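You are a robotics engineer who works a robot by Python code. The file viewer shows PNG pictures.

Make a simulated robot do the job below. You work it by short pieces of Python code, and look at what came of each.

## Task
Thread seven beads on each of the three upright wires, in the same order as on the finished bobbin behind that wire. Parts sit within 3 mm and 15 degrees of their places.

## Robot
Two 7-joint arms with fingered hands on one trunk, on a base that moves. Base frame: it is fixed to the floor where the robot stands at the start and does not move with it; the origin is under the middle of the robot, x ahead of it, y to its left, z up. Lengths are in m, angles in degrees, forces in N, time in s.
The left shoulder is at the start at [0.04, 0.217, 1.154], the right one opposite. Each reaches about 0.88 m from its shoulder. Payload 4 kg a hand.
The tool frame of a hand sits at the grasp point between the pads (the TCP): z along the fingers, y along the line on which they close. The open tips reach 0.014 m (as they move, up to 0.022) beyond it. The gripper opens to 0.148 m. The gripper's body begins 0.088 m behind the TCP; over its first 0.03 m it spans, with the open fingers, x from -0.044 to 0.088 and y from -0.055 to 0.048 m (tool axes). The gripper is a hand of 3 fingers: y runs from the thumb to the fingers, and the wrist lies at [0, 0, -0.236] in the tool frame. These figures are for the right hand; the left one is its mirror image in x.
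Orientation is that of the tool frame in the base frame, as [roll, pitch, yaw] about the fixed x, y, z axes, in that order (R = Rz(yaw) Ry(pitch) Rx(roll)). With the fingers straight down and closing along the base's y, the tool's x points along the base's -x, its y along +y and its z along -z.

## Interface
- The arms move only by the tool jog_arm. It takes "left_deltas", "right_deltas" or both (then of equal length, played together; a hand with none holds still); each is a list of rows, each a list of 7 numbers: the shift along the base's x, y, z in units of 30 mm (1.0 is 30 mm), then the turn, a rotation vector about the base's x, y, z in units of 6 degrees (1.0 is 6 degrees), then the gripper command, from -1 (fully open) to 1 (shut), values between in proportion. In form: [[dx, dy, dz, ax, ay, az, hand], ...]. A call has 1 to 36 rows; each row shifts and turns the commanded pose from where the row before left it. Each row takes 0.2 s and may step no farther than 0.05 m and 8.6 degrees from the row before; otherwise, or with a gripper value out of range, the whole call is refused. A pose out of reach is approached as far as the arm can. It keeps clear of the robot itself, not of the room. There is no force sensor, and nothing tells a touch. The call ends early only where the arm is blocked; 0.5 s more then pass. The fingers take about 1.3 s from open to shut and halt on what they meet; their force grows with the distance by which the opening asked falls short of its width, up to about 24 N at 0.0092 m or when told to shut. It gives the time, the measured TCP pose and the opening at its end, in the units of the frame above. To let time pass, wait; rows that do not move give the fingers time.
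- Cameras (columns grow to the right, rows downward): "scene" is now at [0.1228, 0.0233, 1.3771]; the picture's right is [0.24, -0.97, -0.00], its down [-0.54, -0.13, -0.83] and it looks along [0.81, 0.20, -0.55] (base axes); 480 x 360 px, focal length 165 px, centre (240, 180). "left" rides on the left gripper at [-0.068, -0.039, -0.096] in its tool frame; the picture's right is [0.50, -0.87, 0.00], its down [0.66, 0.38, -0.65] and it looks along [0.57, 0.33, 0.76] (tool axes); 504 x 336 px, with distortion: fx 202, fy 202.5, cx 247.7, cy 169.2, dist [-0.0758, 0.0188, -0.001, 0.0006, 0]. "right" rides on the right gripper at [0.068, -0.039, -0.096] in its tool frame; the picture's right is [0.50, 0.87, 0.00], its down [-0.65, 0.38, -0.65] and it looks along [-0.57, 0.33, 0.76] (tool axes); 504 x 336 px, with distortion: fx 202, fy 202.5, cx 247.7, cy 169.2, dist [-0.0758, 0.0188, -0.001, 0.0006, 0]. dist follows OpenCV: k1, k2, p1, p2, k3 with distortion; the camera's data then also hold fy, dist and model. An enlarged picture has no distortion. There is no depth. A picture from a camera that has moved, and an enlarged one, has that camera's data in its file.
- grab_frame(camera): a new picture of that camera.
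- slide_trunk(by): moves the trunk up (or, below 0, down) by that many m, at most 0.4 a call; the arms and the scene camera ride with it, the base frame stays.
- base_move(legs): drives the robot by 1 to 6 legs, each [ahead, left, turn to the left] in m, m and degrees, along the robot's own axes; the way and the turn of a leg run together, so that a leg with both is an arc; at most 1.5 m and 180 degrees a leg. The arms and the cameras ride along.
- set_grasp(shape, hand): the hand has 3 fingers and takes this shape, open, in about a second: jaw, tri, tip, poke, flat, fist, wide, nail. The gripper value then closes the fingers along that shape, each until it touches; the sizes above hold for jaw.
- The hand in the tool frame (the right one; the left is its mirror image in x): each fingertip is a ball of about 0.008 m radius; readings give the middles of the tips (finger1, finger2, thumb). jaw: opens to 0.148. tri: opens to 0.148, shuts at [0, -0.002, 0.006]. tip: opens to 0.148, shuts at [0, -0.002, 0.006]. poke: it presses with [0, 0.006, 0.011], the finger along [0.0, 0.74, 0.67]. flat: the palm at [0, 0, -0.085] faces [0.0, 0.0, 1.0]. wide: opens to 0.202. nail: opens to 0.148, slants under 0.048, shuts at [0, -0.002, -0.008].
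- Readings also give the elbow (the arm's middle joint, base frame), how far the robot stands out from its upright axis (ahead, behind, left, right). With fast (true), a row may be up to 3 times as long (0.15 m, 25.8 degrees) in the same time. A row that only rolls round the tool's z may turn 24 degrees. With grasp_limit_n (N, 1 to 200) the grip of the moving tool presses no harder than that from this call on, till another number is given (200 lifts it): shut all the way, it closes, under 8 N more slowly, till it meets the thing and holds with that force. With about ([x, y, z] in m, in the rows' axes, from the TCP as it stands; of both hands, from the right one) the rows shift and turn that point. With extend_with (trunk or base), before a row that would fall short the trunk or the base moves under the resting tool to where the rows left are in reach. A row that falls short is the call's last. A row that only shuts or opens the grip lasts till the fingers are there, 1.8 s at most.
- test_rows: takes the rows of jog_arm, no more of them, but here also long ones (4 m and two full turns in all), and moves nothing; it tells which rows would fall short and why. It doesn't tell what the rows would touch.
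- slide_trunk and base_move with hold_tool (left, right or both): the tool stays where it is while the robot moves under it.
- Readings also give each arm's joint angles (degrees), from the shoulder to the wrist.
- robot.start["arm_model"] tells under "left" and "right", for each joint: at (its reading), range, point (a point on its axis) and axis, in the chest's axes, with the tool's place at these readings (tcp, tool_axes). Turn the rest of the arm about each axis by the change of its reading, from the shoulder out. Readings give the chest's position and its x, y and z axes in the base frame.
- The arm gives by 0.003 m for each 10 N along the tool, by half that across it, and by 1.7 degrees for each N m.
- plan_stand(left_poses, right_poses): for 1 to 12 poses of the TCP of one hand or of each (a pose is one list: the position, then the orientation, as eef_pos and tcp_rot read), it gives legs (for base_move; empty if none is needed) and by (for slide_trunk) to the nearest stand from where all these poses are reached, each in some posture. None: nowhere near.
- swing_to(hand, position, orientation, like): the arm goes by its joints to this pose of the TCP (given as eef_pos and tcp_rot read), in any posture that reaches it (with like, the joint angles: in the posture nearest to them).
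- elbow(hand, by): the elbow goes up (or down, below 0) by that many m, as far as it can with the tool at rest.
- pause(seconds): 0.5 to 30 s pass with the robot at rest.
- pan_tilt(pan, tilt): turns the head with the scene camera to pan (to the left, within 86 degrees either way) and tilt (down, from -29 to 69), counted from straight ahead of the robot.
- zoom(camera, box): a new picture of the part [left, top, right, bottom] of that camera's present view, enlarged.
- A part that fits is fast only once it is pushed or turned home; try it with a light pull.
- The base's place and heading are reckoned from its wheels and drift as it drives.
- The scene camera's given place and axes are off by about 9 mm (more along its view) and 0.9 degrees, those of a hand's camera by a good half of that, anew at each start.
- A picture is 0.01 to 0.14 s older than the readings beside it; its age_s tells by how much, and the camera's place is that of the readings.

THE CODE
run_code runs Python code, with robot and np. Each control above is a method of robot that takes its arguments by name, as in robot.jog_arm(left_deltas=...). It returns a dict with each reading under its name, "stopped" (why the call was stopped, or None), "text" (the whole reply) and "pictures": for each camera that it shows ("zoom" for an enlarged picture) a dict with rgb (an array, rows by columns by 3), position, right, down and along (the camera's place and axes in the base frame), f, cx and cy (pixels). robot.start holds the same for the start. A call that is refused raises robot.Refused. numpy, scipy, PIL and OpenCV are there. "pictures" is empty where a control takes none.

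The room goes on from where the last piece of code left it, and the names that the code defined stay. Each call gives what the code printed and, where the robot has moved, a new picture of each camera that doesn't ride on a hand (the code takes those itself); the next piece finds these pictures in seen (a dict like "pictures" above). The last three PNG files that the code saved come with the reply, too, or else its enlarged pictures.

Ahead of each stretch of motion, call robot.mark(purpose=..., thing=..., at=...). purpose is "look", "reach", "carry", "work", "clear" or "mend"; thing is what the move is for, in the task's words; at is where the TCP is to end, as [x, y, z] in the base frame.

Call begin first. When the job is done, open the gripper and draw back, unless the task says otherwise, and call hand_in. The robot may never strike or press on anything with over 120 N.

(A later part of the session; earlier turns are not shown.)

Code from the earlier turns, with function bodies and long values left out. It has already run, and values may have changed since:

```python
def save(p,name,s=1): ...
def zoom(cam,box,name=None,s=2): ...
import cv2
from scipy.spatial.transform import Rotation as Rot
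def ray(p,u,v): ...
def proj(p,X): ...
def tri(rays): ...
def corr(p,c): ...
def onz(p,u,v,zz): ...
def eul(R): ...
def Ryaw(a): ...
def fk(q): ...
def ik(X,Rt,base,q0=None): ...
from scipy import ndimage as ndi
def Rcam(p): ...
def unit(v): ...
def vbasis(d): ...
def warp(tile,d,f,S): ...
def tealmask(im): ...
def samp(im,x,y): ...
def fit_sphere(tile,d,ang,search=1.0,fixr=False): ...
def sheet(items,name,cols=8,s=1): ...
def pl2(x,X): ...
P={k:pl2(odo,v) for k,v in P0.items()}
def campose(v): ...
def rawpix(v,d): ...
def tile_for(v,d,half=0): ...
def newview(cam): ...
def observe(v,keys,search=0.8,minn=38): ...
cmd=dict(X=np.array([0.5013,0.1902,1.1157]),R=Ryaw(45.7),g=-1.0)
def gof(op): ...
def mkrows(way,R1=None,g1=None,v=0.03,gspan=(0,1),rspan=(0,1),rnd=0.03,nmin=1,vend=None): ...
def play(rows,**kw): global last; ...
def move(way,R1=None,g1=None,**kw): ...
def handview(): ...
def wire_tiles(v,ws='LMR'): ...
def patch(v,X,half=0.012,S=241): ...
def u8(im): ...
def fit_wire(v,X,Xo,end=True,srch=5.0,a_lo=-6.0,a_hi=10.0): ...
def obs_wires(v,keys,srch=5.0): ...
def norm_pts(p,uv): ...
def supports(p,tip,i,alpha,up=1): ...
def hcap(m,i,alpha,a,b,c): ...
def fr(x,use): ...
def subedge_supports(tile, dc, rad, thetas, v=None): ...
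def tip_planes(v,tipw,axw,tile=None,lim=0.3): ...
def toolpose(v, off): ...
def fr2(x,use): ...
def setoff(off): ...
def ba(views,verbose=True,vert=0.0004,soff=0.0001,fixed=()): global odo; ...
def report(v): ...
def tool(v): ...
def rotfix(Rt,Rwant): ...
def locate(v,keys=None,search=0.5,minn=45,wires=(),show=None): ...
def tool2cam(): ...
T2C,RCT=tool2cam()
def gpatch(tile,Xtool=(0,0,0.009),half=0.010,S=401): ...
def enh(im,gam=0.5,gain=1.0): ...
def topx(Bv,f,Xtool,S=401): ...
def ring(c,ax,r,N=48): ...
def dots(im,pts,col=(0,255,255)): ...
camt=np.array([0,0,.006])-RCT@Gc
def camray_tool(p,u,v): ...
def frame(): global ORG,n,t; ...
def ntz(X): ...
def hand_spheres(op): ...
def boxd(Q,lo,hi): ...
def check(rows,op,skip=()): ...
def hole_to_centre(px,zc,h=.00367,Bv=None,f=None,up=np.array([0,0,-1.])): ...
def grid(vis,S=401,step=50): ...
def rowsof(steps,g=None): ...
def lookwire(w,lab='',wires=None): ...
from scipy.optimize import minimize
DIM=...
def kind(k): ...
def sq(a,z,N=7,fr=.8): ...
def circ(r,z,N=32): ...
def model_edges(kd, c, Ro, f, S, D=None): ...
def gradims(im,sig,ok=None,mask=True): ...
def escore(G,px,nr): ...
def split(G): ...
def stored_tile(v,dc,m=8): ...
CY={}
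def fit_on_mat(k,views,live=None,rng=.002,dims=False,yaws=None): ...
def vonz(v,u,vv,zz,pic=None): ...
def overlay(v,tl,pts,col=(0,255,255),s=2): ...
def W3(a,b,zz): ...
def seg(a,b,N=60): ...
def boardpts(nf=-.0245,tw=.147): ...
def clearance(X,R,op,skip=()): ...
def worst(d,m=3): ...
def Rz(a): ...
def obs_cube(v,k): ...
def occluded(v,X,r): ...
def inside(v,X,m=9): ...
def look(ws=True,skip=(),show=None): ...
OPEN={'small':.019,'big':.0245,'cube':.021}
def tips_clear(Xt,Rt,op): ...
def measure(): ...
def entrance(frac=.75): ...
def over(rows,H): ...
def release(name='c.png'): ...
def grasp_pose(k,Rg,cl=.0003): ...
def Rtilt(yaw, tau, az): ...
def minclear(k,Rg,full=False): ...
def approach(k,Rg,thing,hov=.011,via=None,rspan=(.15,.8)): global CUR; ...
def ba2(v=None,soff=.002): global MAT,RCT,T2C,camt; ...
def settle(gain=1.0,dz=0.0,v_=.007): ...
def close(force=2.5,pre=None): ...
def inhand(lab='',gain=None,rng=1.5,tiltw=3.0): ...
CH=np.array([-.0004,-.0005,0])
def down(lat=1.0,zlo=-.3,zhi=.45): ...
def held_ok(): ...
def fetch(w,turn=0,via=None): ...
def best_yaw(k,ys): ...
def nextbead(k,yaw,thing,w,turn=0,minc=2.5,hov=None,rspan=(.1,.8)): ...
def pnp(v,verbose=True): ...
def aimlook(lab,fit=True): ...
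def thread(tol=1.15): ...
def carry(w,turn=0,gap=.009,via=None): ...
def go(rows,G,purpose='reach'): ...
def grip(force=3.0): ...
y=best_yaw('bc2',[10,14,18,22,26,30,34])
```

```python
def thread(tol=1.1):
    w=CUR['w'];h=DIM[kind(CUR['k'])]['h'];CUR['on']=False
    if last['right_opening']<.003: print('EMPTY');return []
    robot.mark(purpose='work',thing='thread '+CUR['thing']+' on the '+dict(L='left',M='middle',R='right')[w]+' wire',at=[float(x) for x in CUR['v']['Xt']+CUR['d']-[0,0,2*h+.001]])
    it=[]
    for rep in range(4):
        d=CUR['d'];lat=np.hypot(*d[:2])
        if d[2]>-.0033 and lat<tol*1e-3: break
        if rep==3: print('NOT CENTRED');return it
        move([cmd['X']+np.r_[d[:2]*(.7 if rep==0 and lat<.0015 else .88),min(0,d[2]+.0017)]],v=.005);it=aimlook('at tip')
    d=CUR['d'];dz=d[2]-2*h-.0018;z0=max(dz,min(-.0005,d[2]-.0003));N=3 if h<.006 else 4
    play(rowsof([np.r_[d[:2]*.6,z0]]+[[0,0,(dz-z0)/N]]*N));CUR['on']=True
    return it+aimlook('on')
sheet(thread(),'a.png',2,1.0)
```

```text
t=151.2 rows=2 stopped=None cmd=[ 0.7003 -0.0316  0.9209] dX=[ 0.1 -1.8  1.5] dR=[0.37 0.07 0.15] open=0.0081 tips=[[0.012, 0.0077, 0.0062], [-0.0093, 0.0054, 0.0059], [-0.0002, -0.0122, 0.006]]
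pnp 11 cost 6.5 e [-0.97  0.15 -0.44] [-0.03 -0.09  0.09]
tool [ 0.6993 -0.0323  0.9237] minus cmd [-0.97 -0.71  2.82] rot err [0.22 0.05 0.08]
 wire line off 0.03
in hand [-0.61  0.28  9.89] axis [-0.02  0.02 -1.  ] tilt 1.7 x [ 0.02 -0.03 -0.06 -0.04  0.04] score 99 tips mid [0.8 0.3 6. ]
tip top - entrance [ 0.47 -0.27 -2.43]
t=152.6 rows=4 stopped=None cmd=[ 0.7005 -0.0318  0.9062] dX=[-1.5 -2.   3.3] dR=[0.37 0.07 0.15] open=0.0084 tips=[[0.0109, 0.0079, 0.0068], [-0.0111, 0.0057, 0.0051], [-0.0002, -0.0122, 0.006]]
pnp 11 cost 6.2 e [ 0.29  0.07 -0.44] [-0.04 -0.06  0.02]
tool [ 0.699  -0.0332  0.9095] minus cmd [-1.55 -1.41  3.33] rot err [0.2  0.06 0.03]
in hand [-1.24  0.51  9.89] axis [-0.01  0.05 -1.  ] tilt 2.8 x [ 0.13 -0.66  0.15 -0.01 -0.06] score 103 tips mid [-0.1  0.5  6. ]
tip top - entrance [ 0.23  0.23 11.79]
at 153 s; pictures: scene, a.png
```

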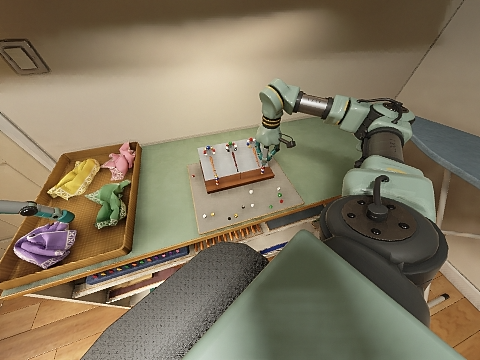

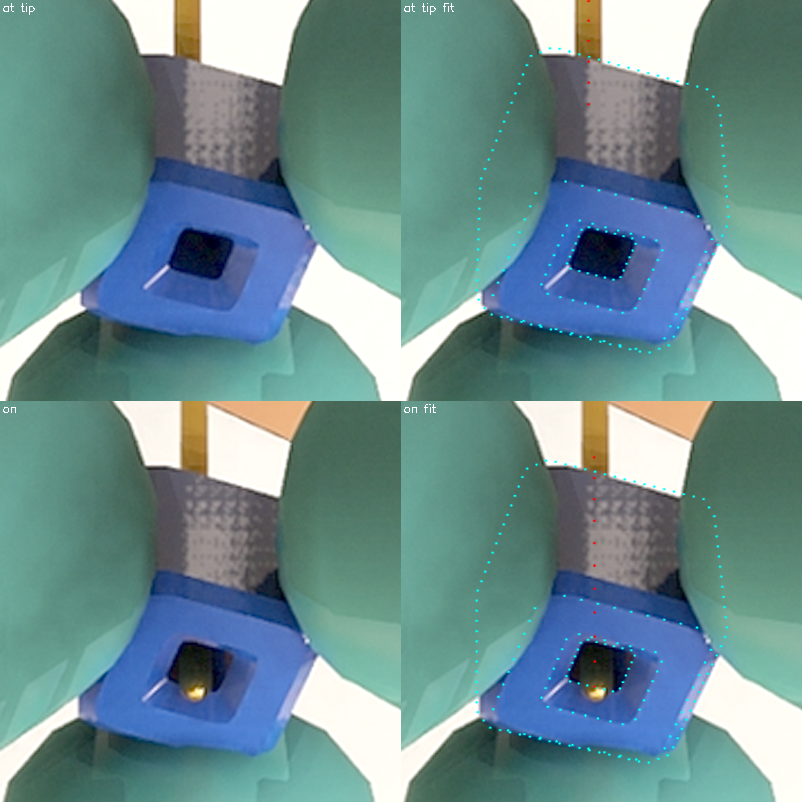

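```python
release()
y=best_yaw('rc2',[30,32]);print(worst(minclear('rc2',Ryaw(y),True)))
if minclear('rc2',Ryaw(y))>.004: nextbead('rc2',y,'red cube bead','L',turn=20-y)
```

```text
t=153.8 rows=1 stopped=None cmd=[ 0.7005 -0.0318  0.9062] dX=[-0.9 -1.7  1. ] dR=[0.37 0.07 0.15] open=0.0215 tips=[[0.0172, 0.0093, 0.0063], [-0.0167, 0.0089, 0.0057], [0.0001, -0.0183, 0.0062]]
rc2 {30: 5.7, 32: 6.4}
[('G', 6.4), ('g', 28.4), ('wc2', 36.0)]
path [('wireR', 7.9), ('G', 10.0), ('g', 31.1)] end [('G', 6.4), ('g', 28.4), ('wc2', 36.0)] rows 11 max turn 2.3
t=156.6 rows=11 stopped=None cmd=[ 0.5702 -0.1051  0.8223] dX=[-0.9  0.6  4. ] dR=[-0.25 -0.13 -0.1 ] open=0.0212 tips=[[0.0155, 0.0088, 0.0063], [-0.0167, 0.0089, 0.0057], [0.0001, -0.0183, 0.0062]]
pnp 3 cost 8.9 e [ 1.72 -0.49 -0.25] [ 0.05 -0.03  0.05]
tool [ 0.57   -0.1065  0.8268] minus cmd [-0.24 -1.43  4.58] rot err [-0.2  -0.1  -0.12]
rc2 shift [0.01 0.09] yaw 60.2 [] score 159 1
to go [ -1.35  -0.28 -12.28] tips over mat [12.56 12.56 12.63]
t=157.7 rows=3 stopped=None cmd=[ 0.5691 -0.1053  0.8103] dX=[-0.6  0.1  4.3] dR=[ 0.03 -0.08 -0.02] open=0.0218 tips=[[0.0155, 0.0088, 0.0063], [-0.0159, 0.0093, 0.0063], [0.0001, -0.0183, 0.0062]]
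pnp 3 cost 1.2 e [-0.41 -0.25  0.13] [ 0.04 -0.02  0.06]
tool [ 0.5694 -0.1063  0.8145] minus cmd [ 0.28 -0.92  4.26] rot err [ 0.17 -0.08  0.01]
rc2 shift [0.01 0.07] yaw 60.0 [] score 162 1
to go [-0.71 -0.49  0.02] tips over mat [0.28 0.38 0.18]
[('G', 6.2), ('g', 28.0)]
t=158.6 rows=1 stopped=None cmd=[ 0.5691 -0.1053  0.8103] dX=[1.1 1.  3.4] dR=[0.19 0.03 0.08] open=0.0086 tips=[[0.0132, 0.0065, 0.0069], [-0.0085, 0.0053, 0.0068], [-0.0002, -0.0141, 0.0059]]
pnp 2 cost 5.4 e [0.73 0.37 1.04] [ 0.11 -0.1  -0.04]
tool [ 0.5697 -0.1053  0.8148] minus cmd [0.67 0.08 4.5 ] rot err [ 0.29 -0.18 -0.04]
before [ 1.37 -1.24  9.25]
in hand [ 1.09 -1.17  9.25] axis [-0.04  0.06 -1.  ] tilt 4.4 x [ 0.09 -0.28  0.37  0.25  0.06] score 138 tips mid [ 1.5 -0.8  6.5]
path [('G', 7.2), ('wireL', 13.4), ('g', 28.3)]
t=162.9 rows=19 stopped=None cmd=[0.6286 0.1568 0.9262] dX=[-1.7 -2.   2. ] dR=[-0.15  0.07  0.08] open=0.0079 tips=[[0.0108, 0.0071, 0.0064], [-0.0098, 0.0056, 0.0061], [0.0006, -0.0128, 0.0067]]
pnp 4 cost 3.8 e [-0.35 -1.04  0.18] [-0.04 -0.03 -0.07]
tool [0.626  0.1541 0.9292] minus cmd [-2.54 -2.71  3.04] rot err [-0.16  0.09  0.03]
 wire line off -0.02
in hand [ 0.77 -0.53  9.25] axis [ 0.02  0.06 -1.  ] tilt 3.5 x [-0.39 -0.6  -0.03 -0.45  0.39] score 115 tips mid [ 0.5 -0.   6.4]
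tip top - entrance [ 0.69  0.08 -8.75]
at 163 s; pictures: scene, c.png, a.png
```

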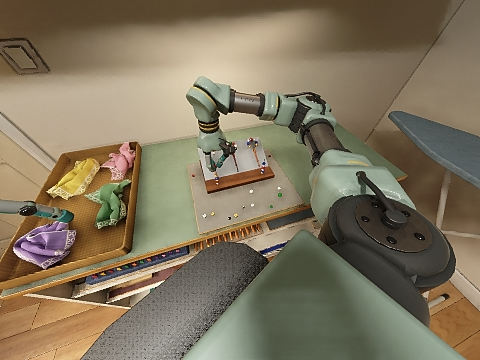

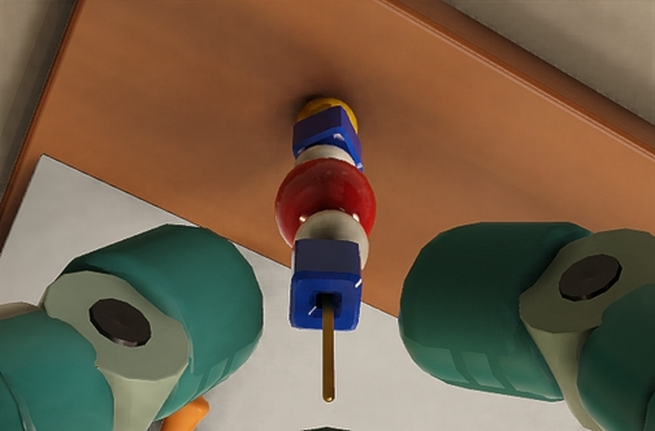

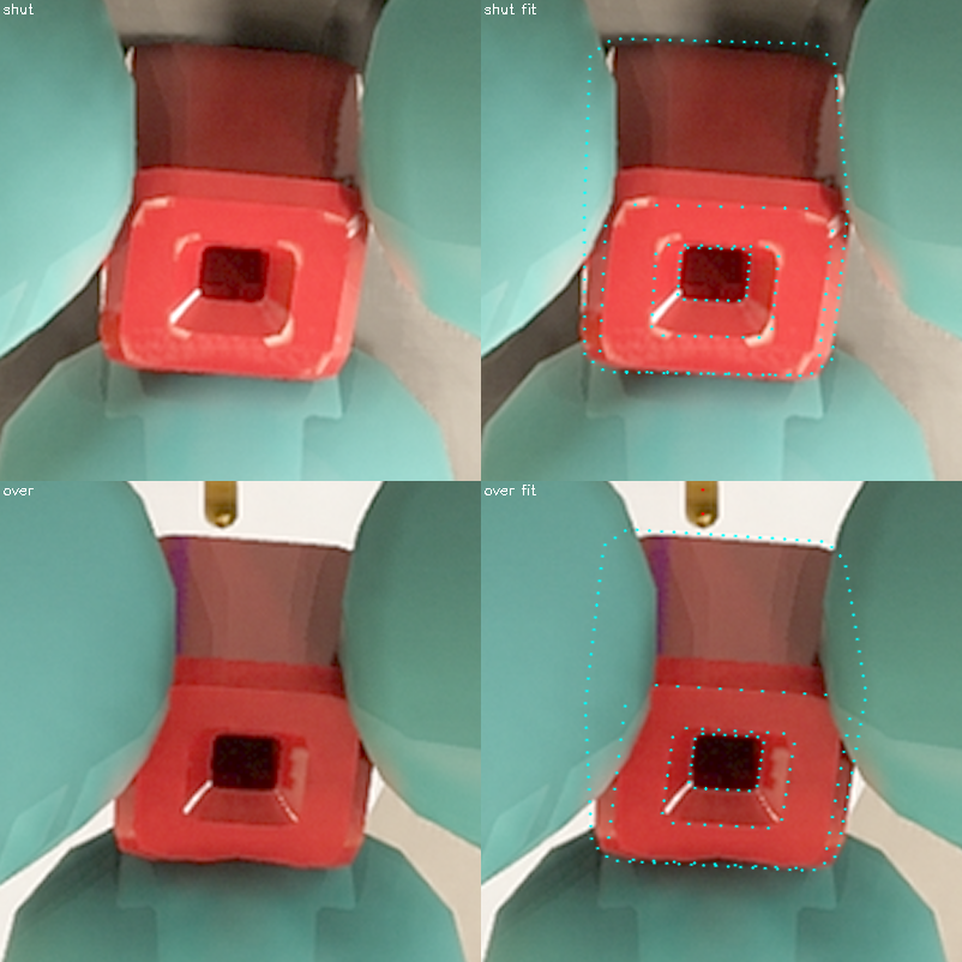

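```python
CUR['c']=CUR['c']-unit(camt-CUR['c'])*.0009
v=CUR['v'];CUR['d']=P['tipL']+[0,0,.00075]-(v['Xt']+v['Rt']@entrance());print(CUR['c'],CUR['d'])
sheet(thread(1.0),'a.png',2,1.0)
```

```text
[ 0.0003 -0.0003  0.01  ] [ 0.0004 -0.0003 -0.008 ]
t=163.7 rows=2 stopped=None cmd=[0.6288 0.1566 0.9198] dX=[-0.8 -2.3  2.8] dR=[-0.15  0.07  0.08] open=0.0079 tips=[[0.0108, 0.0071, 0.0064], [-0.0098, 0.0056, 0.0061], [0.0006, -0.0128, 0.0067]]
pnp 6 cost 4.7 e [-1.05 -0.04  0.75] [0.02 0.06 0.05]
tool [0.6273 0.1538 0.9236] minus cmd [-1.48 -2.72  3.8 ] rot err [-0.04  0.05  0.08]
 wire line off -0.14
in hand [ 0.27 -0.31  9.98] axis [ 0.02  0.06 -1.  ] tilt 4.0 x [ 0.06 -0.    0.05 -0.03 -0.09] score 119 tips mid [ 0.5 -0.   6.4]
tip top - entrance [-0.97 -0.11 -2.49]
t=165.1 rows=4 stopped=None cmd=[0.6282 0.1565 0.905 ] dX=[-1.1 -1.2  3.1] dR=[-0.15  0.07  0.08] open=0.008 tips=[[0.0108, 0.0071, 0.0064], [-0.01, 0.0051, 0.0062], [0.0006, -0.0128, 0.0067]]
pnp 5 cost 7.1 e [ 0.04 -0.41 -1.09] [ 0.08 -0.11 -0.13]
tool [0.6263 0.1546 0.9085] minus cmd [-1.9  -1.93  3.47] rot err [-0.12  0.04  0.01]
in hand [-0.01 -0.71  9.98] axis [ 0.03  0.08 -1.  ] tilt 4.6 x [ 0.49 -0.03  0.07 -0.03  0.28] score 119 tips mid [ 0.5 -0.2  6.4]
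tip top - entrance [-0.49 -0.43 12.67]
at 165 s; pictures: scene, a.png
```

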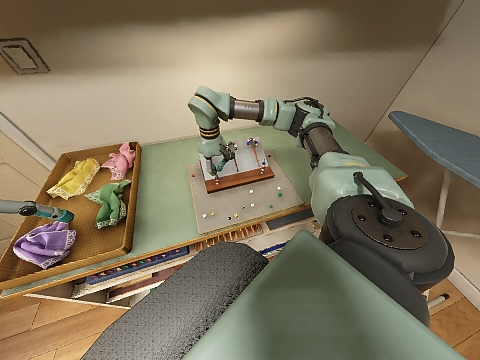

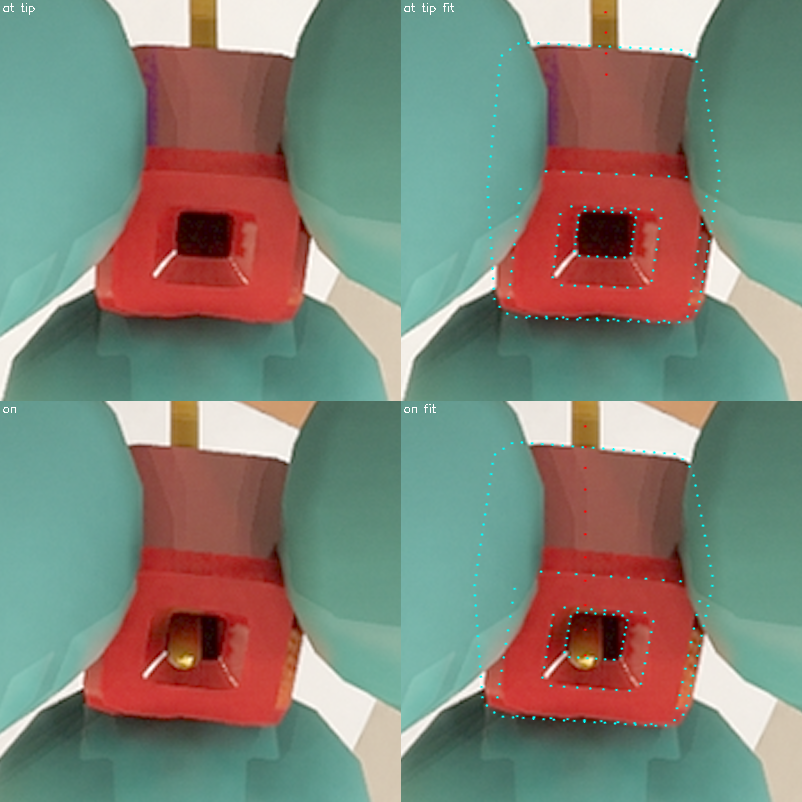

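```python
def grasp_pose(k,Rg,cl=.0005):
    op=OPEN[kind(k)];ax=Rg[:,2];X=P[k]-ax*.009-Rg@CH
    for _ in range(3): X=X-ax*(cl-tips_clear(X,Rg,op).min())/-ax[2]
    return X
def grip(force=3.0):
    d=CUR['d'];pre=None
    if d[2]<-.0003 or d[2]>.00015: pre=np.r_[d[:2]*.5,d[2]+(.0002 if d[2]>0 else 0)]
    return close(force,pre)
CH=np.array([-.0002,-.0002,0])
release()
y=best_yaw('w2',[15,20]);print(worst(minclear('w2',Ryaw(y),True)))
if minclear('w2',Ryaw(y))>.004: nextbead('w2',y,'white round bead','L')
```

```text
t=166.2 rows=1 stopped=None cmd=[0.6282 0.1565 0.905 ] dX=[-1.5 -0.9  2.8] dR=[-0.15  0.07  0.08] open=0.0219 tips=[[0.0155, 0.0101, 0.0067], [-0.0155, 0.0092, 0.0067], [0.0002, -0.0188, 0.0056]]
w2 {15: 16.5, 20: 15.1}
[('k1', 16.5), ('W', 30.6), ('g', 34.7)]
path [('wireL', 7.5), ('k1', 20.1), ('W', 33.5)] end [('k1', 16.5), ('W', 30.6), ('g', 34.7)] rows 12 max turn 0.9
t=169.1 rows=12 stopped=None cmd=[0.5443 0.0086 0.8225] dX=[-3.5 -1.3  3. ] dR=[0.04 0.32 0.1 ] open=0.0195 tips=[[0.0151, 0.0081, 0.007], [-0.0155, 0.0084, 0.0069], [-0.0001, -0.0183, 0.0063]]
pnp 10 cost 5.6 e [-0.46 -0.63  0.48] [-0.05  0.05  0.08]
tool [0.5418 0.0063 0.8258] minus cmd [-2.48 -2.39  3.33] rot err [-0.12  0.32  0.14]
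w2 shift [0.03 0.01] yaw 0 [] score 161 1
to go [  0.91   0.6  -11.03] tips over mat [11.63 11.45 11.52]
t=170.2 rows=3 stopped=None cmd=[0.5451 0.0092 0.8117] dX=[-2.3 -1.1  2.2] dR=[-0.1   0.22  0.24] open=0.0195 tips=[[0.0151, 0.0081, 0.007], [-0.0155, 0.0084, 0.0069], [-0.0001, -0.0183, 0.0063]]
pnp 8 cost 4.8 e [ 0.55  0.14 -0.28] [-0.07  0.04  0.  ]
tool [0.5432 0.0074 0.816 ] minus cmd [-1.85 -1.75  4.24] rot err [-0.13  0.24  0.19]
w2 shift [0.04 0.  ] yaw 0 [] score 163 1
to go [-0.46 -0.55 -1.21] tips over mat [1.69 1.73 1.72]
[('k1', 16.0), ('W', 30.6)]
t=171.4 rows=2 stopped=None cmd=[0.5448 0.0089 0.8105] dX=[-2.3 -0.4  3.8] dR=[-0.1   0.22  0.34] open=0.0055 tips=[[0.0097, 0.0059, 0.0055], [-0.0093, 0.0048, 0.0053], [0.0004, -0.0101, 0.0062]]
pnp 10 cost 6.2 e [0.76 0.29 0.74] [-0.04 -0.02 -0.01]
tool [0.5435 0.0074 0.8149] minus cmd [-1.29 -1.48  4.41] rot err [-0.13  0.21  0.23]
before [ 0.72 -0.51  9.95]
in hand [0.4  0.61 9.95] axis [-0.03  0.01 -1.  ] tilt 2.0 x [-0.8  -0.85  0.1   0.2   0.25] score 69 tips mid [0.3 0.2 5.7]
path [('wireL', 13.9), ('k1', 16.0), ('W', 31.9)]
t=174.7 rows=14 stopped=None cmd=[0.6285 0.1546 0.9263] dX=[ 0.2 -0.9  1.9] dR=[-0.2   0.2   0.24] open=0.005 tips=[[0.0096, 0.0048, 0.0063], [-0.0093, 0.0048, 0.0053], [0.0007, -0.0114, 0.0068]]
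pnp 5 cost 4.4 e [-0.54  0.1  -0.91] [-0.04 -0.05  0.04]
tool [0.6275 0.1523 0.9283] minus cmd [-1.02 -2.34  2.01] rot err [-0.16  0.23  0.17]
 wire line off 0.02
in hand [ 0.33  0.34 10.26] axis [-0.03  0.04 -1.  ] tilt 2.7 x [ 0.27  0.31  0.16 -0.03  0.03] score 72 tips mid [ 0.3 -0.6  6.1]
tip top - entrance [-0.8   0.87 -7.38]
at 175 s; pictures: scene, c.png, a.png
```

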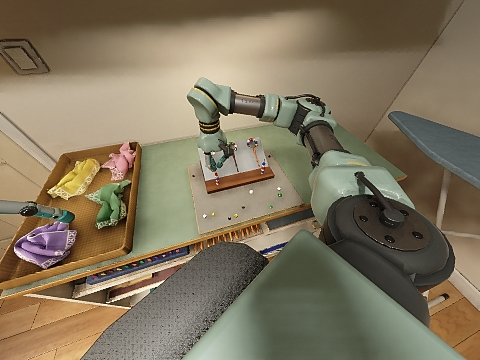

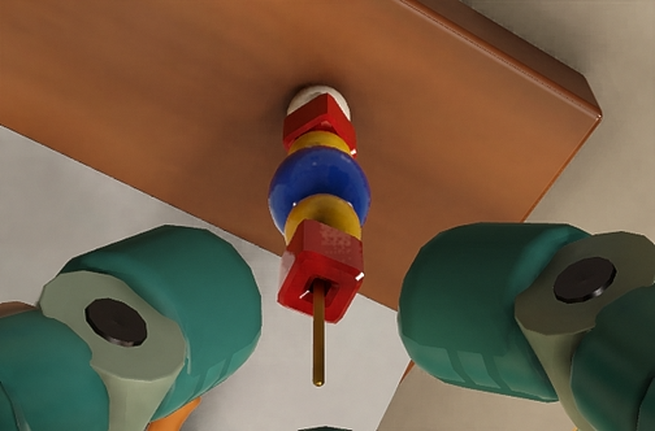

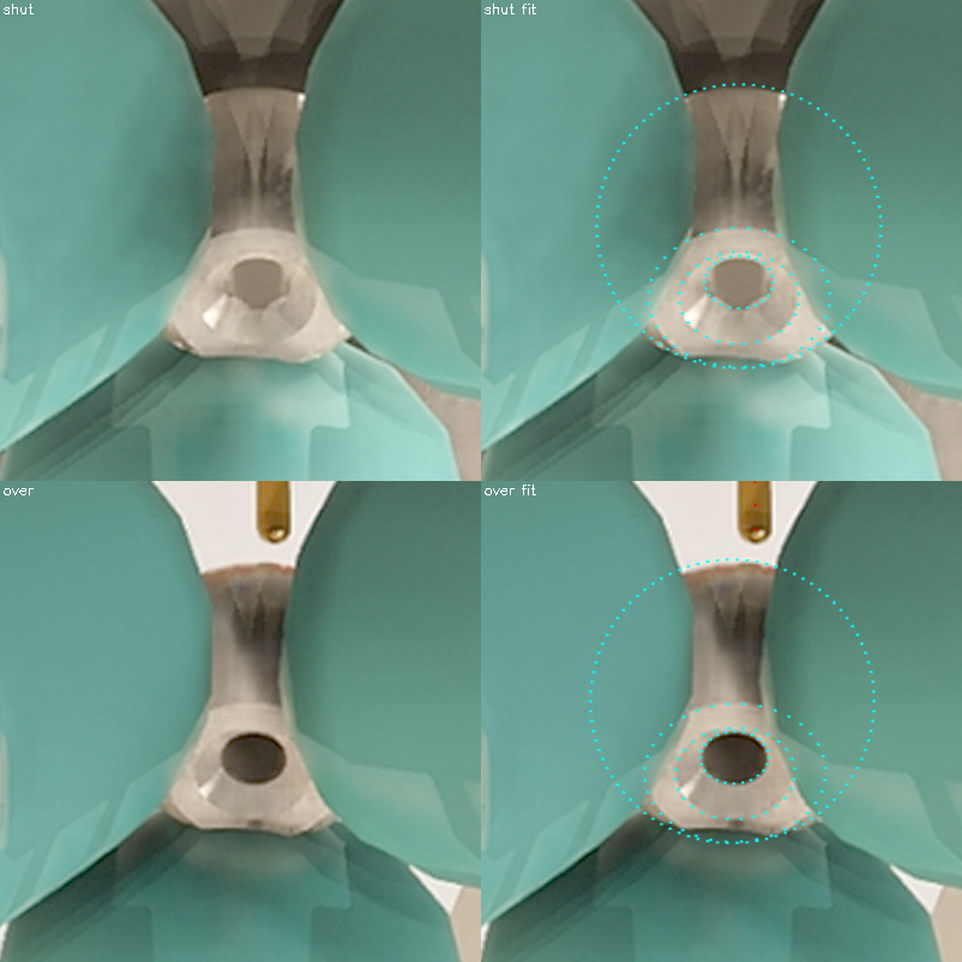

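```python
sheet(thread(),'a.png',2,1.0)
```

```text
t=175.5 rows=2 stopped=None cmd=[0.6279 0.1552 0.9206] dX=[ 0.3 -0.1  2.1] dR=[-0.1   0.22  0.24] open=0.005 tips=[[0.0096, 0.0048, 0.0063], [-0.0093, 0.0048, 0.0053], [0.0007, -0.0114, 0.0068]]
pnp 6 cost 7.4 e [-1.27 -0.66 -0.77] [-0.05 -0.   -0.  ]
tool [0.6271 0.154  0.9236] minus cmd [-0.83 -1.26  3.01] rot err [-0.06  0.14  0.15]
in hand [ 0.42  0.39 10.26] axis [-0.06  0.01 -1.  ] tilt 3.5 x [-0.1   0.05 -0.19  0.22 -0.02] score 73 tips mid [ 0.3 -0.6  6.1]
tip top - entrance [-0.19 -0.94 -2.72]
t=176.9 rows=4 stopped=None cmd=[0.6278 0.1547 0.9067] dX=[-1.1 -1.   2.7] dR=[-0.1   0.22  0.24] open=0.0062 tips=[[0.0096, 0.0062, 0.0045], [-0.009, 0.0039, 0.0046], [0.0007, -0.0114, 0.0068]]
pnp 7 cost 4.2 e [-0.11 -0.27  0.8 ] [ 0.05 -0.14  0.02]
tool [0.6258 0.1525 0.91  ] minus cmd [-2.02 -2.21  3.36] rot err [-0.09  0.1   0.2 ]
in hand [ 0.59 -0.02 10.26] axis [-0.07  0.04 -1.  ] tilt 4.5 x [ 0.26  0.36  0.21  0.04 -0.06] score 68 tips mid [ 0.4 -0.4  5.3]
tip top - entrance [ 1.16  1.14 10.89]
at 177 s; pictures: scene, a.png
```

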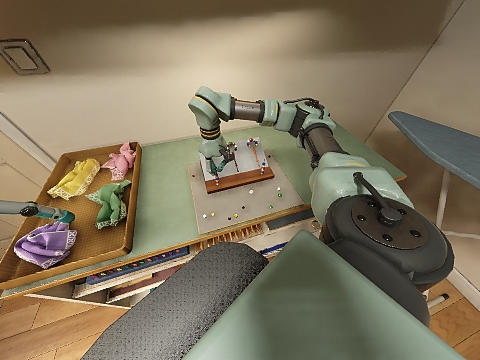

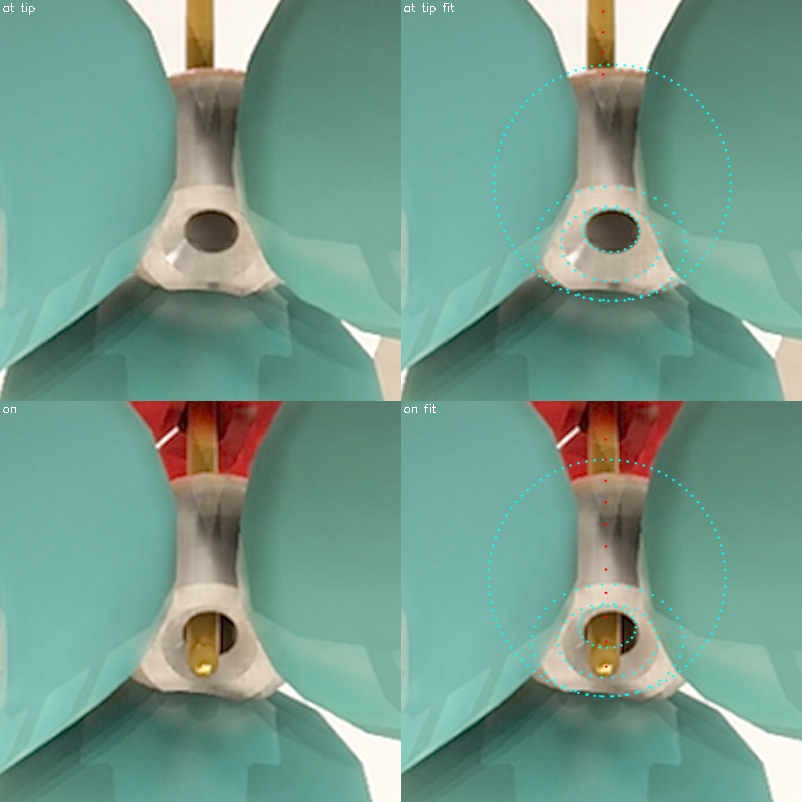

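```python
release()
y=best_yaw('y3',[15,20,25]);print(worst(minclear('y3',Ryaw(y),True)))
if minclear('y3',Ryaw(y))>.004: nextbead('y3',y,'yellow round bead','R')
```

```text
t=178.0 rows=1 stopped=None cmd=[0.6278 0.1547 0.9067] dX=[-1.1 -0.7  2.4] dR=[-0.1   0.22  0.34] open=0.0205 tips=[[0.0156, 0.0092, 0.0059], [-0.0163, 0.0092, 0.006], [-0.0005, -0.0196, 0.006]]
y3 {15: 8.1, 20: 9.7, 25: 8.9}
[('wc1', 9.7), ('k2', 31.8), ('yc', 44.9)]
path [('wireL', 5.9), ('wc1', 13.8), ('k2', 35.3)] end [('wc1', 9.7), ('k2', 31.8), ('yc', 44.9)] rows 10 max turn 1.1
t=180.5 rows=10 stopped=None cmd=[0.4956 0.154  0.8225] dX=[-3.3 -0.9  4.2] dR=[-0.14 -0.15 -0.1 ] open=0.0192 tips=[[0.0155, 0.0085, 0.0057], [-0.0143, 0.0096, 0.0056], [0.0003, -0.0171, 0.0054]]
pnp 7 cost 4.6 e [-0.4   0.02  1.13] [-0.03 -0.04  0.03]
tool [0.4926 0.1521 0.8278] minus cmd [-3.05 -1.89  5.38] rot err [-0.06 -0.15 -0.09]
y3 shift [-0.   -0.03] yaw 0 [] score 167 1
to go [  1.45   0.06 -13.08] tips over mat [13.54 13.61 13.59]
t=182.1 rows=3 stopped=None cmd=[0.4969 0.154  0.8097] dX=[-2.2 -1.   5.6] dR=[-0.02 -0.24  0.21] open=0.0199 tips=[[0.0155, 0.0085, 0.0057], [-0.0143, 0.0096, 0.0056], [0.0003, -0.0171, 0.0054]]
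pnp 6 cost 3.7 e [ 0.83 -0.13  0.61] [ 0.07 -0.02  0.08]
tool [0.4948 0.1515 0.8144] minus cmd [-2.09 -2.5   4.67] rot err [-0.01 -0.27  0.21]
y3 shift [-0.01 -0.02] yaw 0 [] score 171 1
to go [-0.76  0.6   0.41] tips over mat [0.06 0.13 0.09]
[('wc1', 10.2), ('k2', 31.5)]
t=183.2 rows=2 stopped=None cmd=[0.4965 0.1543 0.8103] dX=[-1.7 -0.9  5.3] dR=[-0.02 -0.24  0.21] open=0.0072 tips=[[0.0103, 0.0055, 0.0061], [-0.0094, 0.0069, 0.0065], [0.0002, -0.0122, 0.0061]]
pnp 4 cost 3.5 e [ 0.77 -0.16  0.58] [ 0.06 -0.06  0.09]
tool [0.4949 0.1519 0.8147] minus cmd [-1.55 -2.4   4.42] rot err [ 0.02 -0.33  0.2 ]
before [0.62 0.3  9.72]
in hand [0.26 0.17 9.72] axis [-0.03  0.01 -1.  ] tilt 1.9 x [ 0.29 -0.24  0.09  0.18 -0.01] score 118 tips mid [0.4 0.1 6.2]
path [('wc1', 8.9), ('wireR', 14.0), ('wireM', 22.2)]
t=188.0 rows=19 stopped=None cmd=[ 0.7022 -0.0304  0.9263] dX=[-1.9 -2.   1.1] dR=[-0.06 -0.15  0.21] open=0.0084 tips=[[0.0095, 0.0061, 0.0051], [-0.0095, 0.0048, 0.0053], [0.0, -0.0113, 0.0055]]
pnp 12 cost 6.3 e [-0.05 -0.14  0.95] [ 0.   -0.02 -0.03]
tool [ 0.7    -0.0337  0.9281] minus cmd [-2.24 -3.32  1.81] rot err [ 0.04 -0.24  0.2 ]
 wire line off 0.04
in hand [0.13 0.01 9.6 ] axis [-0.01  0.07 -1.  ] tilt 4.1 x [ 0.21 -0.12  0.37 -0.13  0.12] score 103 tips mid [ 0.  -0.1  5.3]
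tip top - entrance [ 0.28  1.78 -7.63]
at 188 s; pictures: scene, c.png, a.png
```

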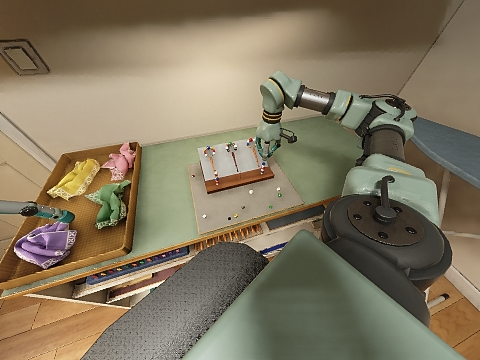

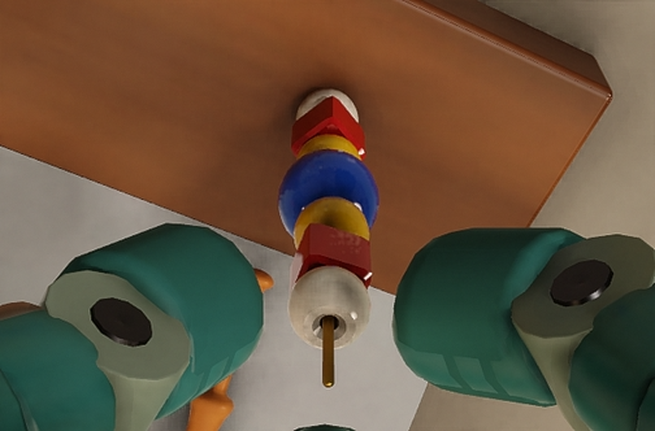

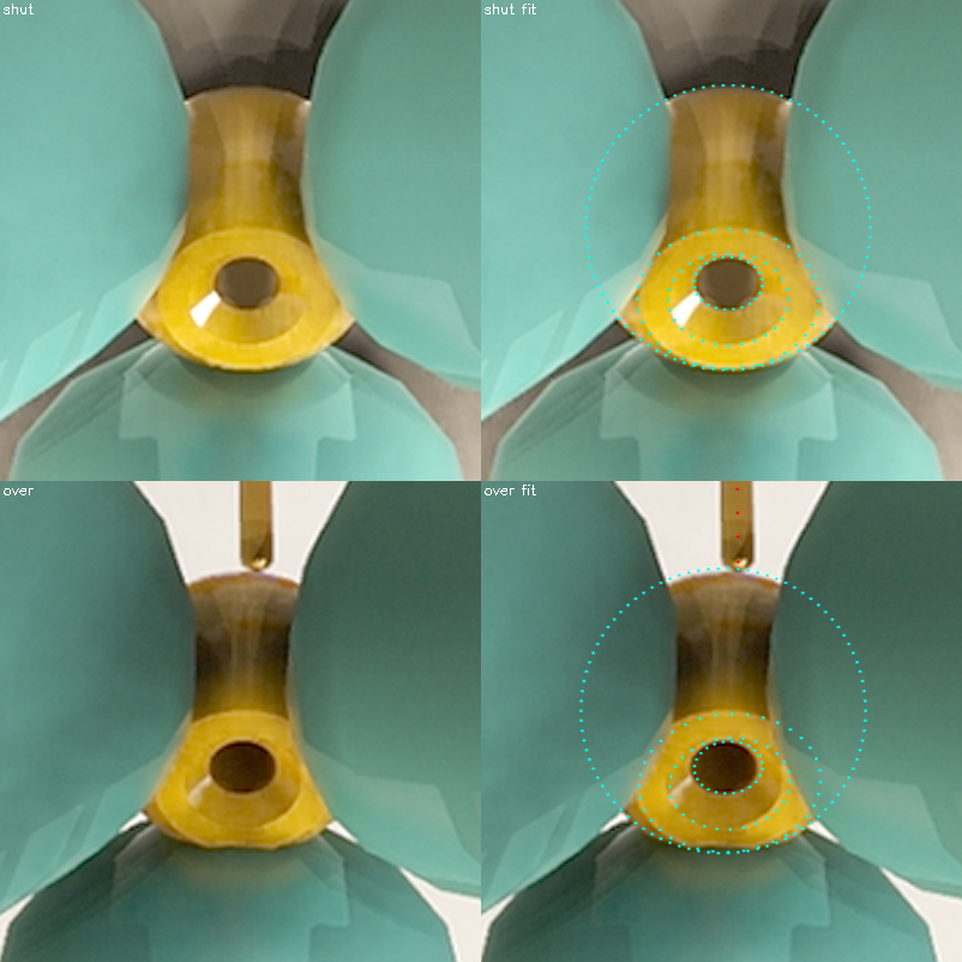

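```python
sheet(thread(),'a.png',2,1.0)
```

```text
t=188.9 rows=2 stopped=None cmd=[ 0.7024 -0.0288  0.9204] dX=[-1.1  0.   2.6] dR=[-0.06 -0.15  0.21] open=0.0083 tips=[[0.0097, 0.005, 0.0056], [-0.0097, 0.0049, 0.0058], [0.0, -0.0113, 0.0055]]
pnp 9 cost 2.9 e [ 0.09 -0.73 -0.33] [-0.01 -0.   -0.01]
tool [ 0.7011 -0.0301  0.9239] minus cmd [-1.38 -1.26  3.51] rot err [-0.07 -0.2   0.18]
in hand [ 0.15 -0.16  9.6 ] axis [-0.01  0.04 -1.  ] tilt 2.3 x [ 0.14  0.1  -0.21 -0.01  0.05] score 100 tips mid [ 0.  -0.5  5.6]
tip top - entrance [-0.8  -1.76 -3.4 ]
t=189.4 rows=1 stopped=None cmd=[ 0.7017 -0.0304  0.9187] dX=[-2.2 -0.3  4.3] dR=[-0.06 -0.15  0.21] open=0.0083 tips=[[0.0097, 0.005, 0.0056], [-0.0097, 0.0049, 0.0058], [0.0, -0.0113, 0.0055]]
pnp 11 cost 5.2 e [-0.39  0.63 -0.1 ] [ 0.02 -0.1   0.06]
tool [ 0.7006 -0.0318  0.9221] minus cmd [-1.19 -1.37  3.44] rot err [ 0.   -0.22  0.25]
in hand [ 0.09 -0.11  9.6 ] axis [-0.05  0.07 -1.  ] tilt 4.6 x [-0.01 -0.08  0.18  0.26 -0.03] score 99 tips mid [ 0.  -0.5  5.6]
tip top - entrance [-0.24 -0.05 -1.63]
t=190.7 rows=4 stopped=None cmd=[ 0.7016 -0.0304  0.9058] dX=[-1.2 -0.6  2.3] dR=[-0.06 -0.15  0.21] open=0.0084 tips=[[0.0093, 0.005, 0.0053], [-0.0097, 0.0049, 0.0058], [0.0, -0.0113, 0.0055]]
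pnp 8 cost 4.3 e [0.31 0.99 0.19] [ 0.09 -0.01  0.02]
tool [ 0.6995 -0.032   0.909 ] minus cmd [-2.15 -1.58  3.21] rot err [ 0.01 -0.22  0.24]
in hand [-0.07 -0.38  9.6 ] axis [ 0.    0.06 -1.  ] tilt 3.2 x [ 0.31  0.   -0.07 -0.32 -0.04] score 101 tips mid [-0.1 -0.5  5.5]
tip top - entrance [ 0.47  0.29 11.47]
at 191 s; pictures: scene, a.png
```

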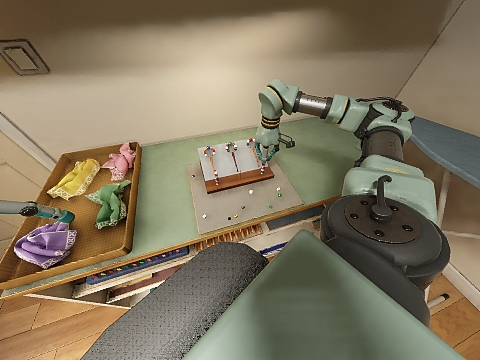

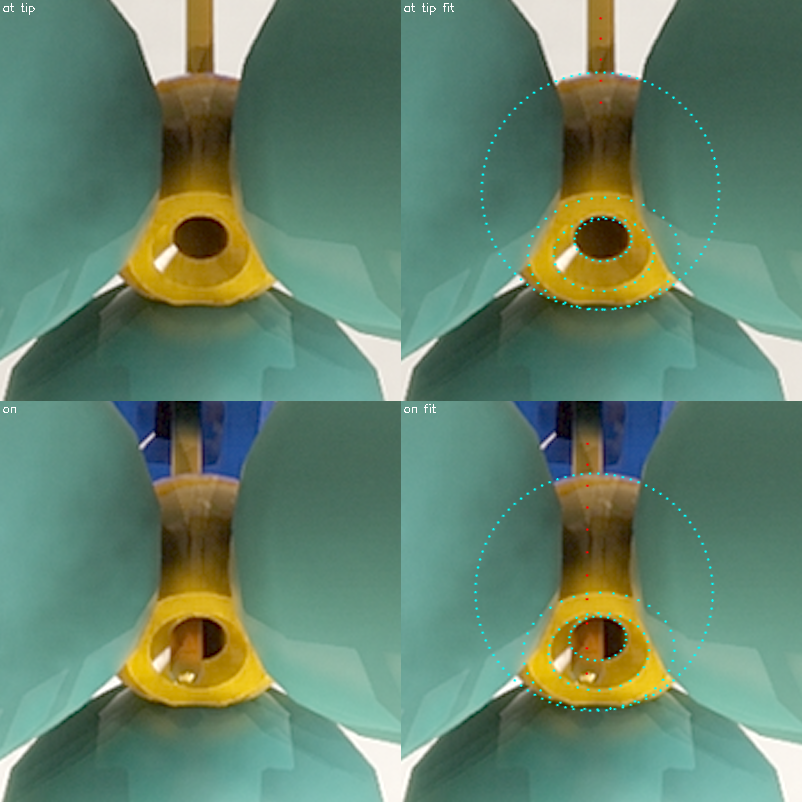

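```python
EM=np.array([-.0013,-.0016,.0032])
def thread(tol=1.1):
    w=CUR['w'];h=DIM[kind(CUR['k'])]['h'];CUR['on']=False
    if last['right_opening']<.003: print('EMPTY');return []
    robot.mark(purpose='work',thing='thread '+CUR['thing']+' on the '+dict(L='left',M='middle',R='right')[w]+' wire',at=[float(x) for x in CUR['v']['Xt']+CUR['d']-[0,0,2*h+.001]])
    it=[]
    for rep in range(4):
        d=CUR['d'];lat=np.hypot(*d[:2]);dev=CUR['v']['Xt']-cmd['X']-EM
        if d[2]>-.0035 and lat<tol*1e-3: break
        if rep==3: print('NOT CENTRED');return it
        c=d[:2]+.65*dev[:2] if rep==0 else d[:2]*.88
        move([cmd['X']+np.r_[c,min(0,d[2]+.0017+(.5*dev[2] if rep==0 else 0))]],v=.005);it=aimlook('at tip')
    d=CUR['d'];dz=d[2]-2*h-.0018;z0=max(dz,min(-.0005,d[2]-.0003));N=3 if h<.006 else 4
    play(rowsof([np.r_[d[:2]*.6,z0]]+[[0,0,(dz-z0)/N]]*N));CUR['on']=True
    return it+aimlook('on')
release()
y=best_yaw('k1',[0,10,20,30,40,50,60,70]);print(worst(minclear('k1',Ryaw(y),True)))
```

```text
t=191.8 rows=1 stopped=None cmd=[ 0.7016 -0.0304  0.9058] dX=[-1.3 -0.4  2. ] dR=[-0.06 -0.15  0.21] open=0.0223 tips=[[0.0161, 0.0088, 0.0058], [-0.0157, 0.0091, 0.0061], [-0.0003, -0.0182, 0.0049]]
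k1 {0: 9.6, 10: 10.4, 20: 12.2, 30: 14.8, 40: 17.9, 50: 21.1, 60: 22.8, 70: 19.6}
[('yc', 22.8), ('W', 35.0), ('k2', 42.5)]
at 192 s; pictures: scene, c.png
```

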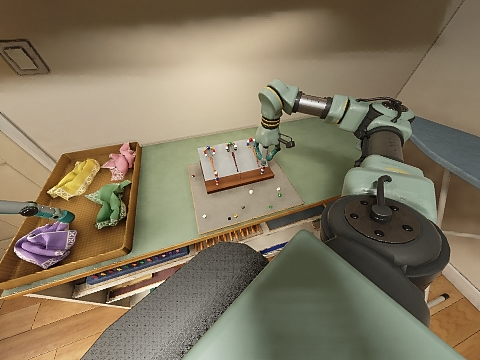

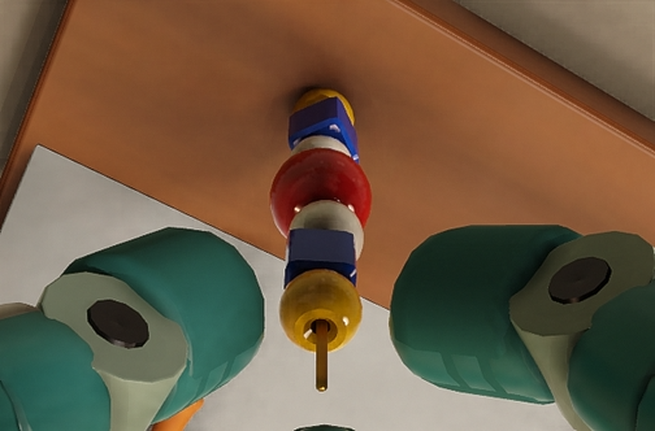

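```python
rows,G=approach('k1',Ryaw(20),'black round bead');tr=robot.test_rows(right_deltas=rows)['text'];print(tr[:40])
go(rows,G);v_=CUR['vis'];ok=down();print(ok)
if ok: sheet([(a,cv2.resize(b,(401,401))) for a,b in v_+CUR['vis']]+grip(),'a.png',2,1.2)
```

```text
path [('wireR', 6.2), ('yc', 16.4), ('k2', 41.2)] end [('yc', 12.2), ('k2', 37.7), ('W', 48.0)] rows 13 max turn 0.0
every row is in reach
right fingertips a
t=194.9 rows=13 stopped=None cmd=[0.5343 0.0441 0.8225] dX=[ 0.1 -1.3  2.7] dR=[-0.21  0.04  0.  ] open=0.0187 tips=[[0.0143, 0.0081, 0.0062], [-0.0146, 0.0093, 0.0058], [-0.0001, -0.0192, 0.0056]]
pnp 4 cost 4.0 e [ 0.8  -0.7   0.18] [-0.08 -0.01  0.  ]
tool [0.5334 0.0413 0.8268] minus cmd [-0.9  -2.84  4.37] rot err [-0.25 -0.07 -0.06]
k1 shift [-0.08 -0.08] yaw 0 [] score 136 1
to go [ -0.79   0.95 -12.07] tips over mat [12.55 12.54 12.62]
t=196.0 rows=3 stopped=None cmd=[0.5336 0.0449 0.8107] dX=[-2.  -2.4  3.7] dR=[0.13 0.07 0.24] open=0.0187 tips=[[0.0143, 0.0081, 0.0062], [-0.0146, 0.0093, 0.0058], [-0.0001, -0.0192, 0.0056]]
pnp 2 cost 3.3 e [ 0.31 -0.06  0.95] [ 0.08 -0.09  0.04]
tool [0.5326 0.042  0.8149] minus cmd [-1.   -2.92  4.16] rot err [0.12 0.01 0.23]
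k1 shift [ 0.07 -0.31] yaw 0 [] score 135 1
to go [ 0.04 -0.09 -0.09] tips over mat [0.64 0.66 0.48]
[('yc', 12.5), ('k2', 38.1)]
True
t=196.9 rows=1 stopped=None cmd=[0.5336 0.0449 0.8107] dX=[-1.8 -2.   4.1] dR=[0.09 0.16 0.24] open=0.0048 tips=[[0.0092, 0.0043, 0.0063], [-0.0094, 0.0056, 0.006], [0.0, -0.0122, 0.006]]
pnp 3 cost 4.8 e [ 0.57 -0.98  0.43] [ 0.01 -0.13  0.06]
tool [0.5328 0.0425 0.8154] minus cmd [-0.84 -2.46  4.72] rot err [-0.07  0.04  0.11]
before [ 0.09 -0.71 10.43]
in hand [ 0.51 -1.24 10.43] axis [-0.07  0.02 -1.  ] tilt 3.9 x [ 0.24  0.64  0.11  0.44 -0.04] score 69 tips mid [-0.1 -0.8  6.1]
at 197 s; pictures: scene, a.png
```

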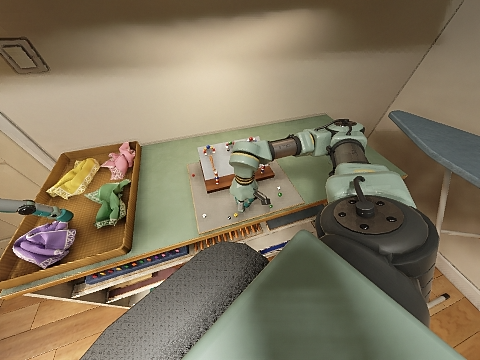

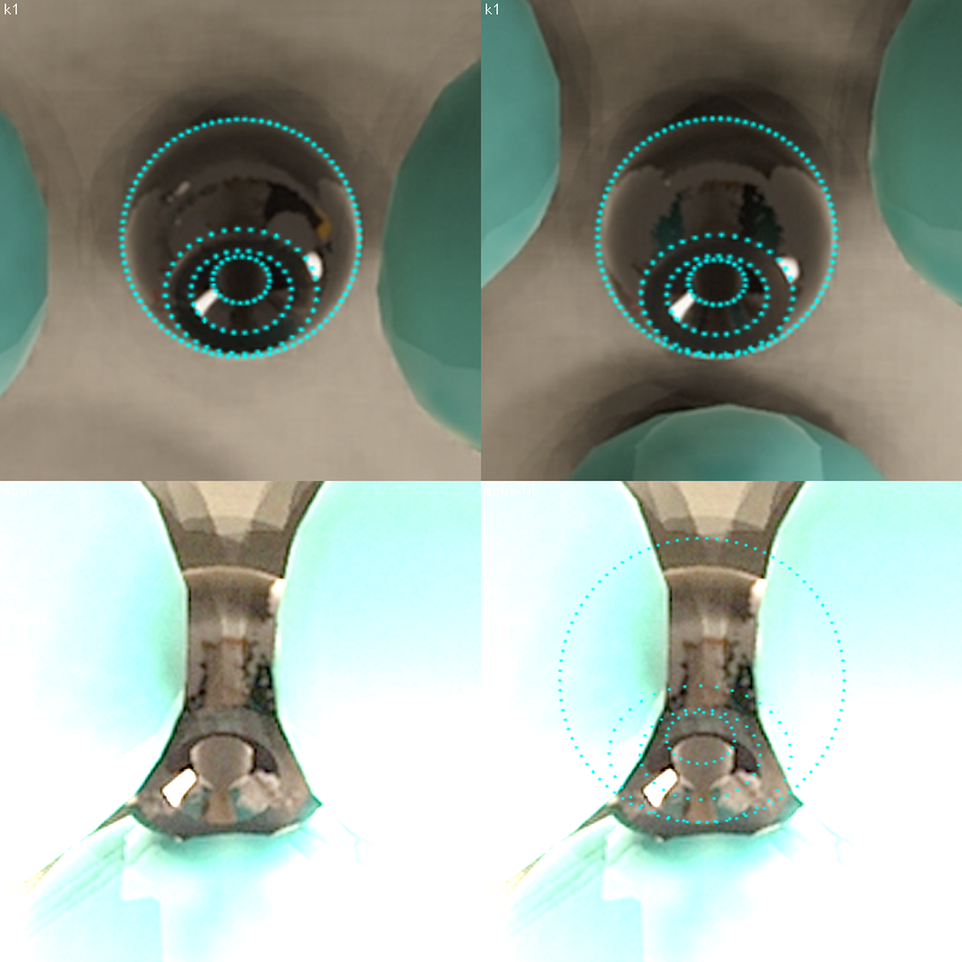

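```python
def gradims2(im,gn,sig):
    tm=ndi.binary_opening(tealmask(cv2.GaussianBlur(im,(0,0),1.5))&(cv2.GaussianBlur(im,(0,0),1.5)[...,1]>22),iterations=4)
    keep=~ndi.binary_dilation(tm,iterations=int(4+1.5*sig))
    g=cv2.GaussianBlur(np.sqrt(np.clip(im*gn,0,255))*16,(0,0),sig);k_=keep[...,None]*np.float32(sig/8)
    return np.dstack([cv2.Sobel(g,cv2.CV_32F,1,0)*k_,cv2.Sobel(g,cv2.CV_32F,0,1)*k_]).astype(np.float32)
def inhand(lab='',gain=None,rng=1.5,tiltw=3.0):
    kd=kind(CUR['k']);tl=zoom('right',[208,121,292,177]);im,Bv,f=gpatch(tl)
    gn=gain or float(np.clip(110/np.percentile(im[120:260,170:230].max(2),80),1,4))
    G=[split(gradims2(im,np.float32(gn),s_)) for s_ in (3.5,1.8)]
    c0=CUR['c'];R0=CUR['Ro'];M=RCT@Bv;ex=unit(np.cross([0,0,1.],-camt));ey=np.cross([0,0,1.],ex);up=CUR['Rg'].T@[0,0,1.]
    if lab=='over' and kd!='cube': ey=.25*ey+np.array([0,0,1.0])
    def pose(x):
        c=c0+ex*x[0]*1e-3+ey*x[1]*1e-3;Ro=Rot.from_rotvec([x[2]*.15,x[3]*.15,x[4]*.15 if kd=='cube' else 0]).as_matrix()@R0;return c,Ro
    def cost(x,l):
        c,Ro=pose(x);return -escore(G[l],*model_edges(kd,Bv.T@T2C(c),M.T@Ro,f,401))+tiltw*((np.cross(Ro[:,2],up)**2).sum()/.15**2+.3*x[4]**2)
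    g=np.arange(-rng,rng+.01,.25);x=np.array(min(([a,b,0,0,0] for a in g for b in g),key=lambda x:cost(x,0)),float)
    for l in (0,1,1): x=minimize(cost,x,args=(l,),method='Nelder-Mead',options=dict(initial_simplex=np.r_[[x],x+np.eye(5)*.2],xatol=.01,fatol=.02)).x
    c,Ro=pose(x);CUR['c'],CUR['Ro']=c,Ro;tp=np.array(last['right_fingertips'])
    print('in hand',(c*1e3).round(2),'axis',Ro[:,2].round(2),'tilt',round(np.degrees(np.arccos(np.clip(Ro[:,2]@up,-1,1))),1),'x',x.round(2),'score',round(-cost(x,1)),'tips mid',(tp.mean(0)*1e3).round(1))
    raw=enh(im,.55,min(gn,2.6)*1.2);vis=raw.copy();dots(vis,model_edges(kd,Bv.T@T2C(c),M.T@Ro,f,401)[0],(0,90,255) if CUR['k'][0]=='k' else (0,255,255));CUR['patch']=(Bv,f);return [(lab,raw),(lab+' fit',vis)]
cm=hole_to_centre((184,232.5),CUR['c'][2]);print('by hand',cm*1e3)
CUR['c']=cm;CUR['Ro']=CUR['v']['Rt'].T;it=inhand('shut',rng=.5)
if np.linalg.norm(CUR['c']-cm)>.0005: CUR['c']=cm;CUR['Ro']=CUR['v']['Rt'].T
rows,H=carry('M');sheet(it+over(rows,H),'a.png',2,1.2)
```

```text
by hand [-0.6819 -0.5216 10.4299]
in hand [-0.72 -0.56 10.43] axis [-0.    0.03 -1.  ] tilt 1.6 x [ 0.05 -0.01  0.16  0.03  0.04] score 66 tips mid [-0.1 -0.8  6.1]
path [('yc', 13.7), ('wireM', 14.3), ('k2', 38.9)]
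t=200.0 rows=13 stopped=None cmd=[0.6639 0.0625 0.9268] dX=[ 0.5 -2.6  4.1] dR=[-0.03  0.22  0.14] open=0.0053 tips=[[0.0092, 0.0043, 0.0063], [-0.0098, 0.005, 0.0059], [0.0001, -0.0116, 0.0061]]
pnp 10 cost 6.1 e [ 0.35  0.92 -0.13] [-0.04 -0.01  0.01]
tool [0.6639 0.0599 0.9313] minus cmd [ 0.03 -2.67  4.5 ] rot err [-0.07  0.2   0.12]
 wire line off 0.01
in hand [-0.92 -0.91 10.45] axis [ 0.01  0.05 -1.  ] tilt 2.9 x [ 0.4   0.02  0.14 -0.13  0.12] score 80 tips mid [-0.2 -0.8  6.1]
tip top - entrance [ -1.96   1.13 -10.17]
at 200 s; pictures: scene, a.png
```

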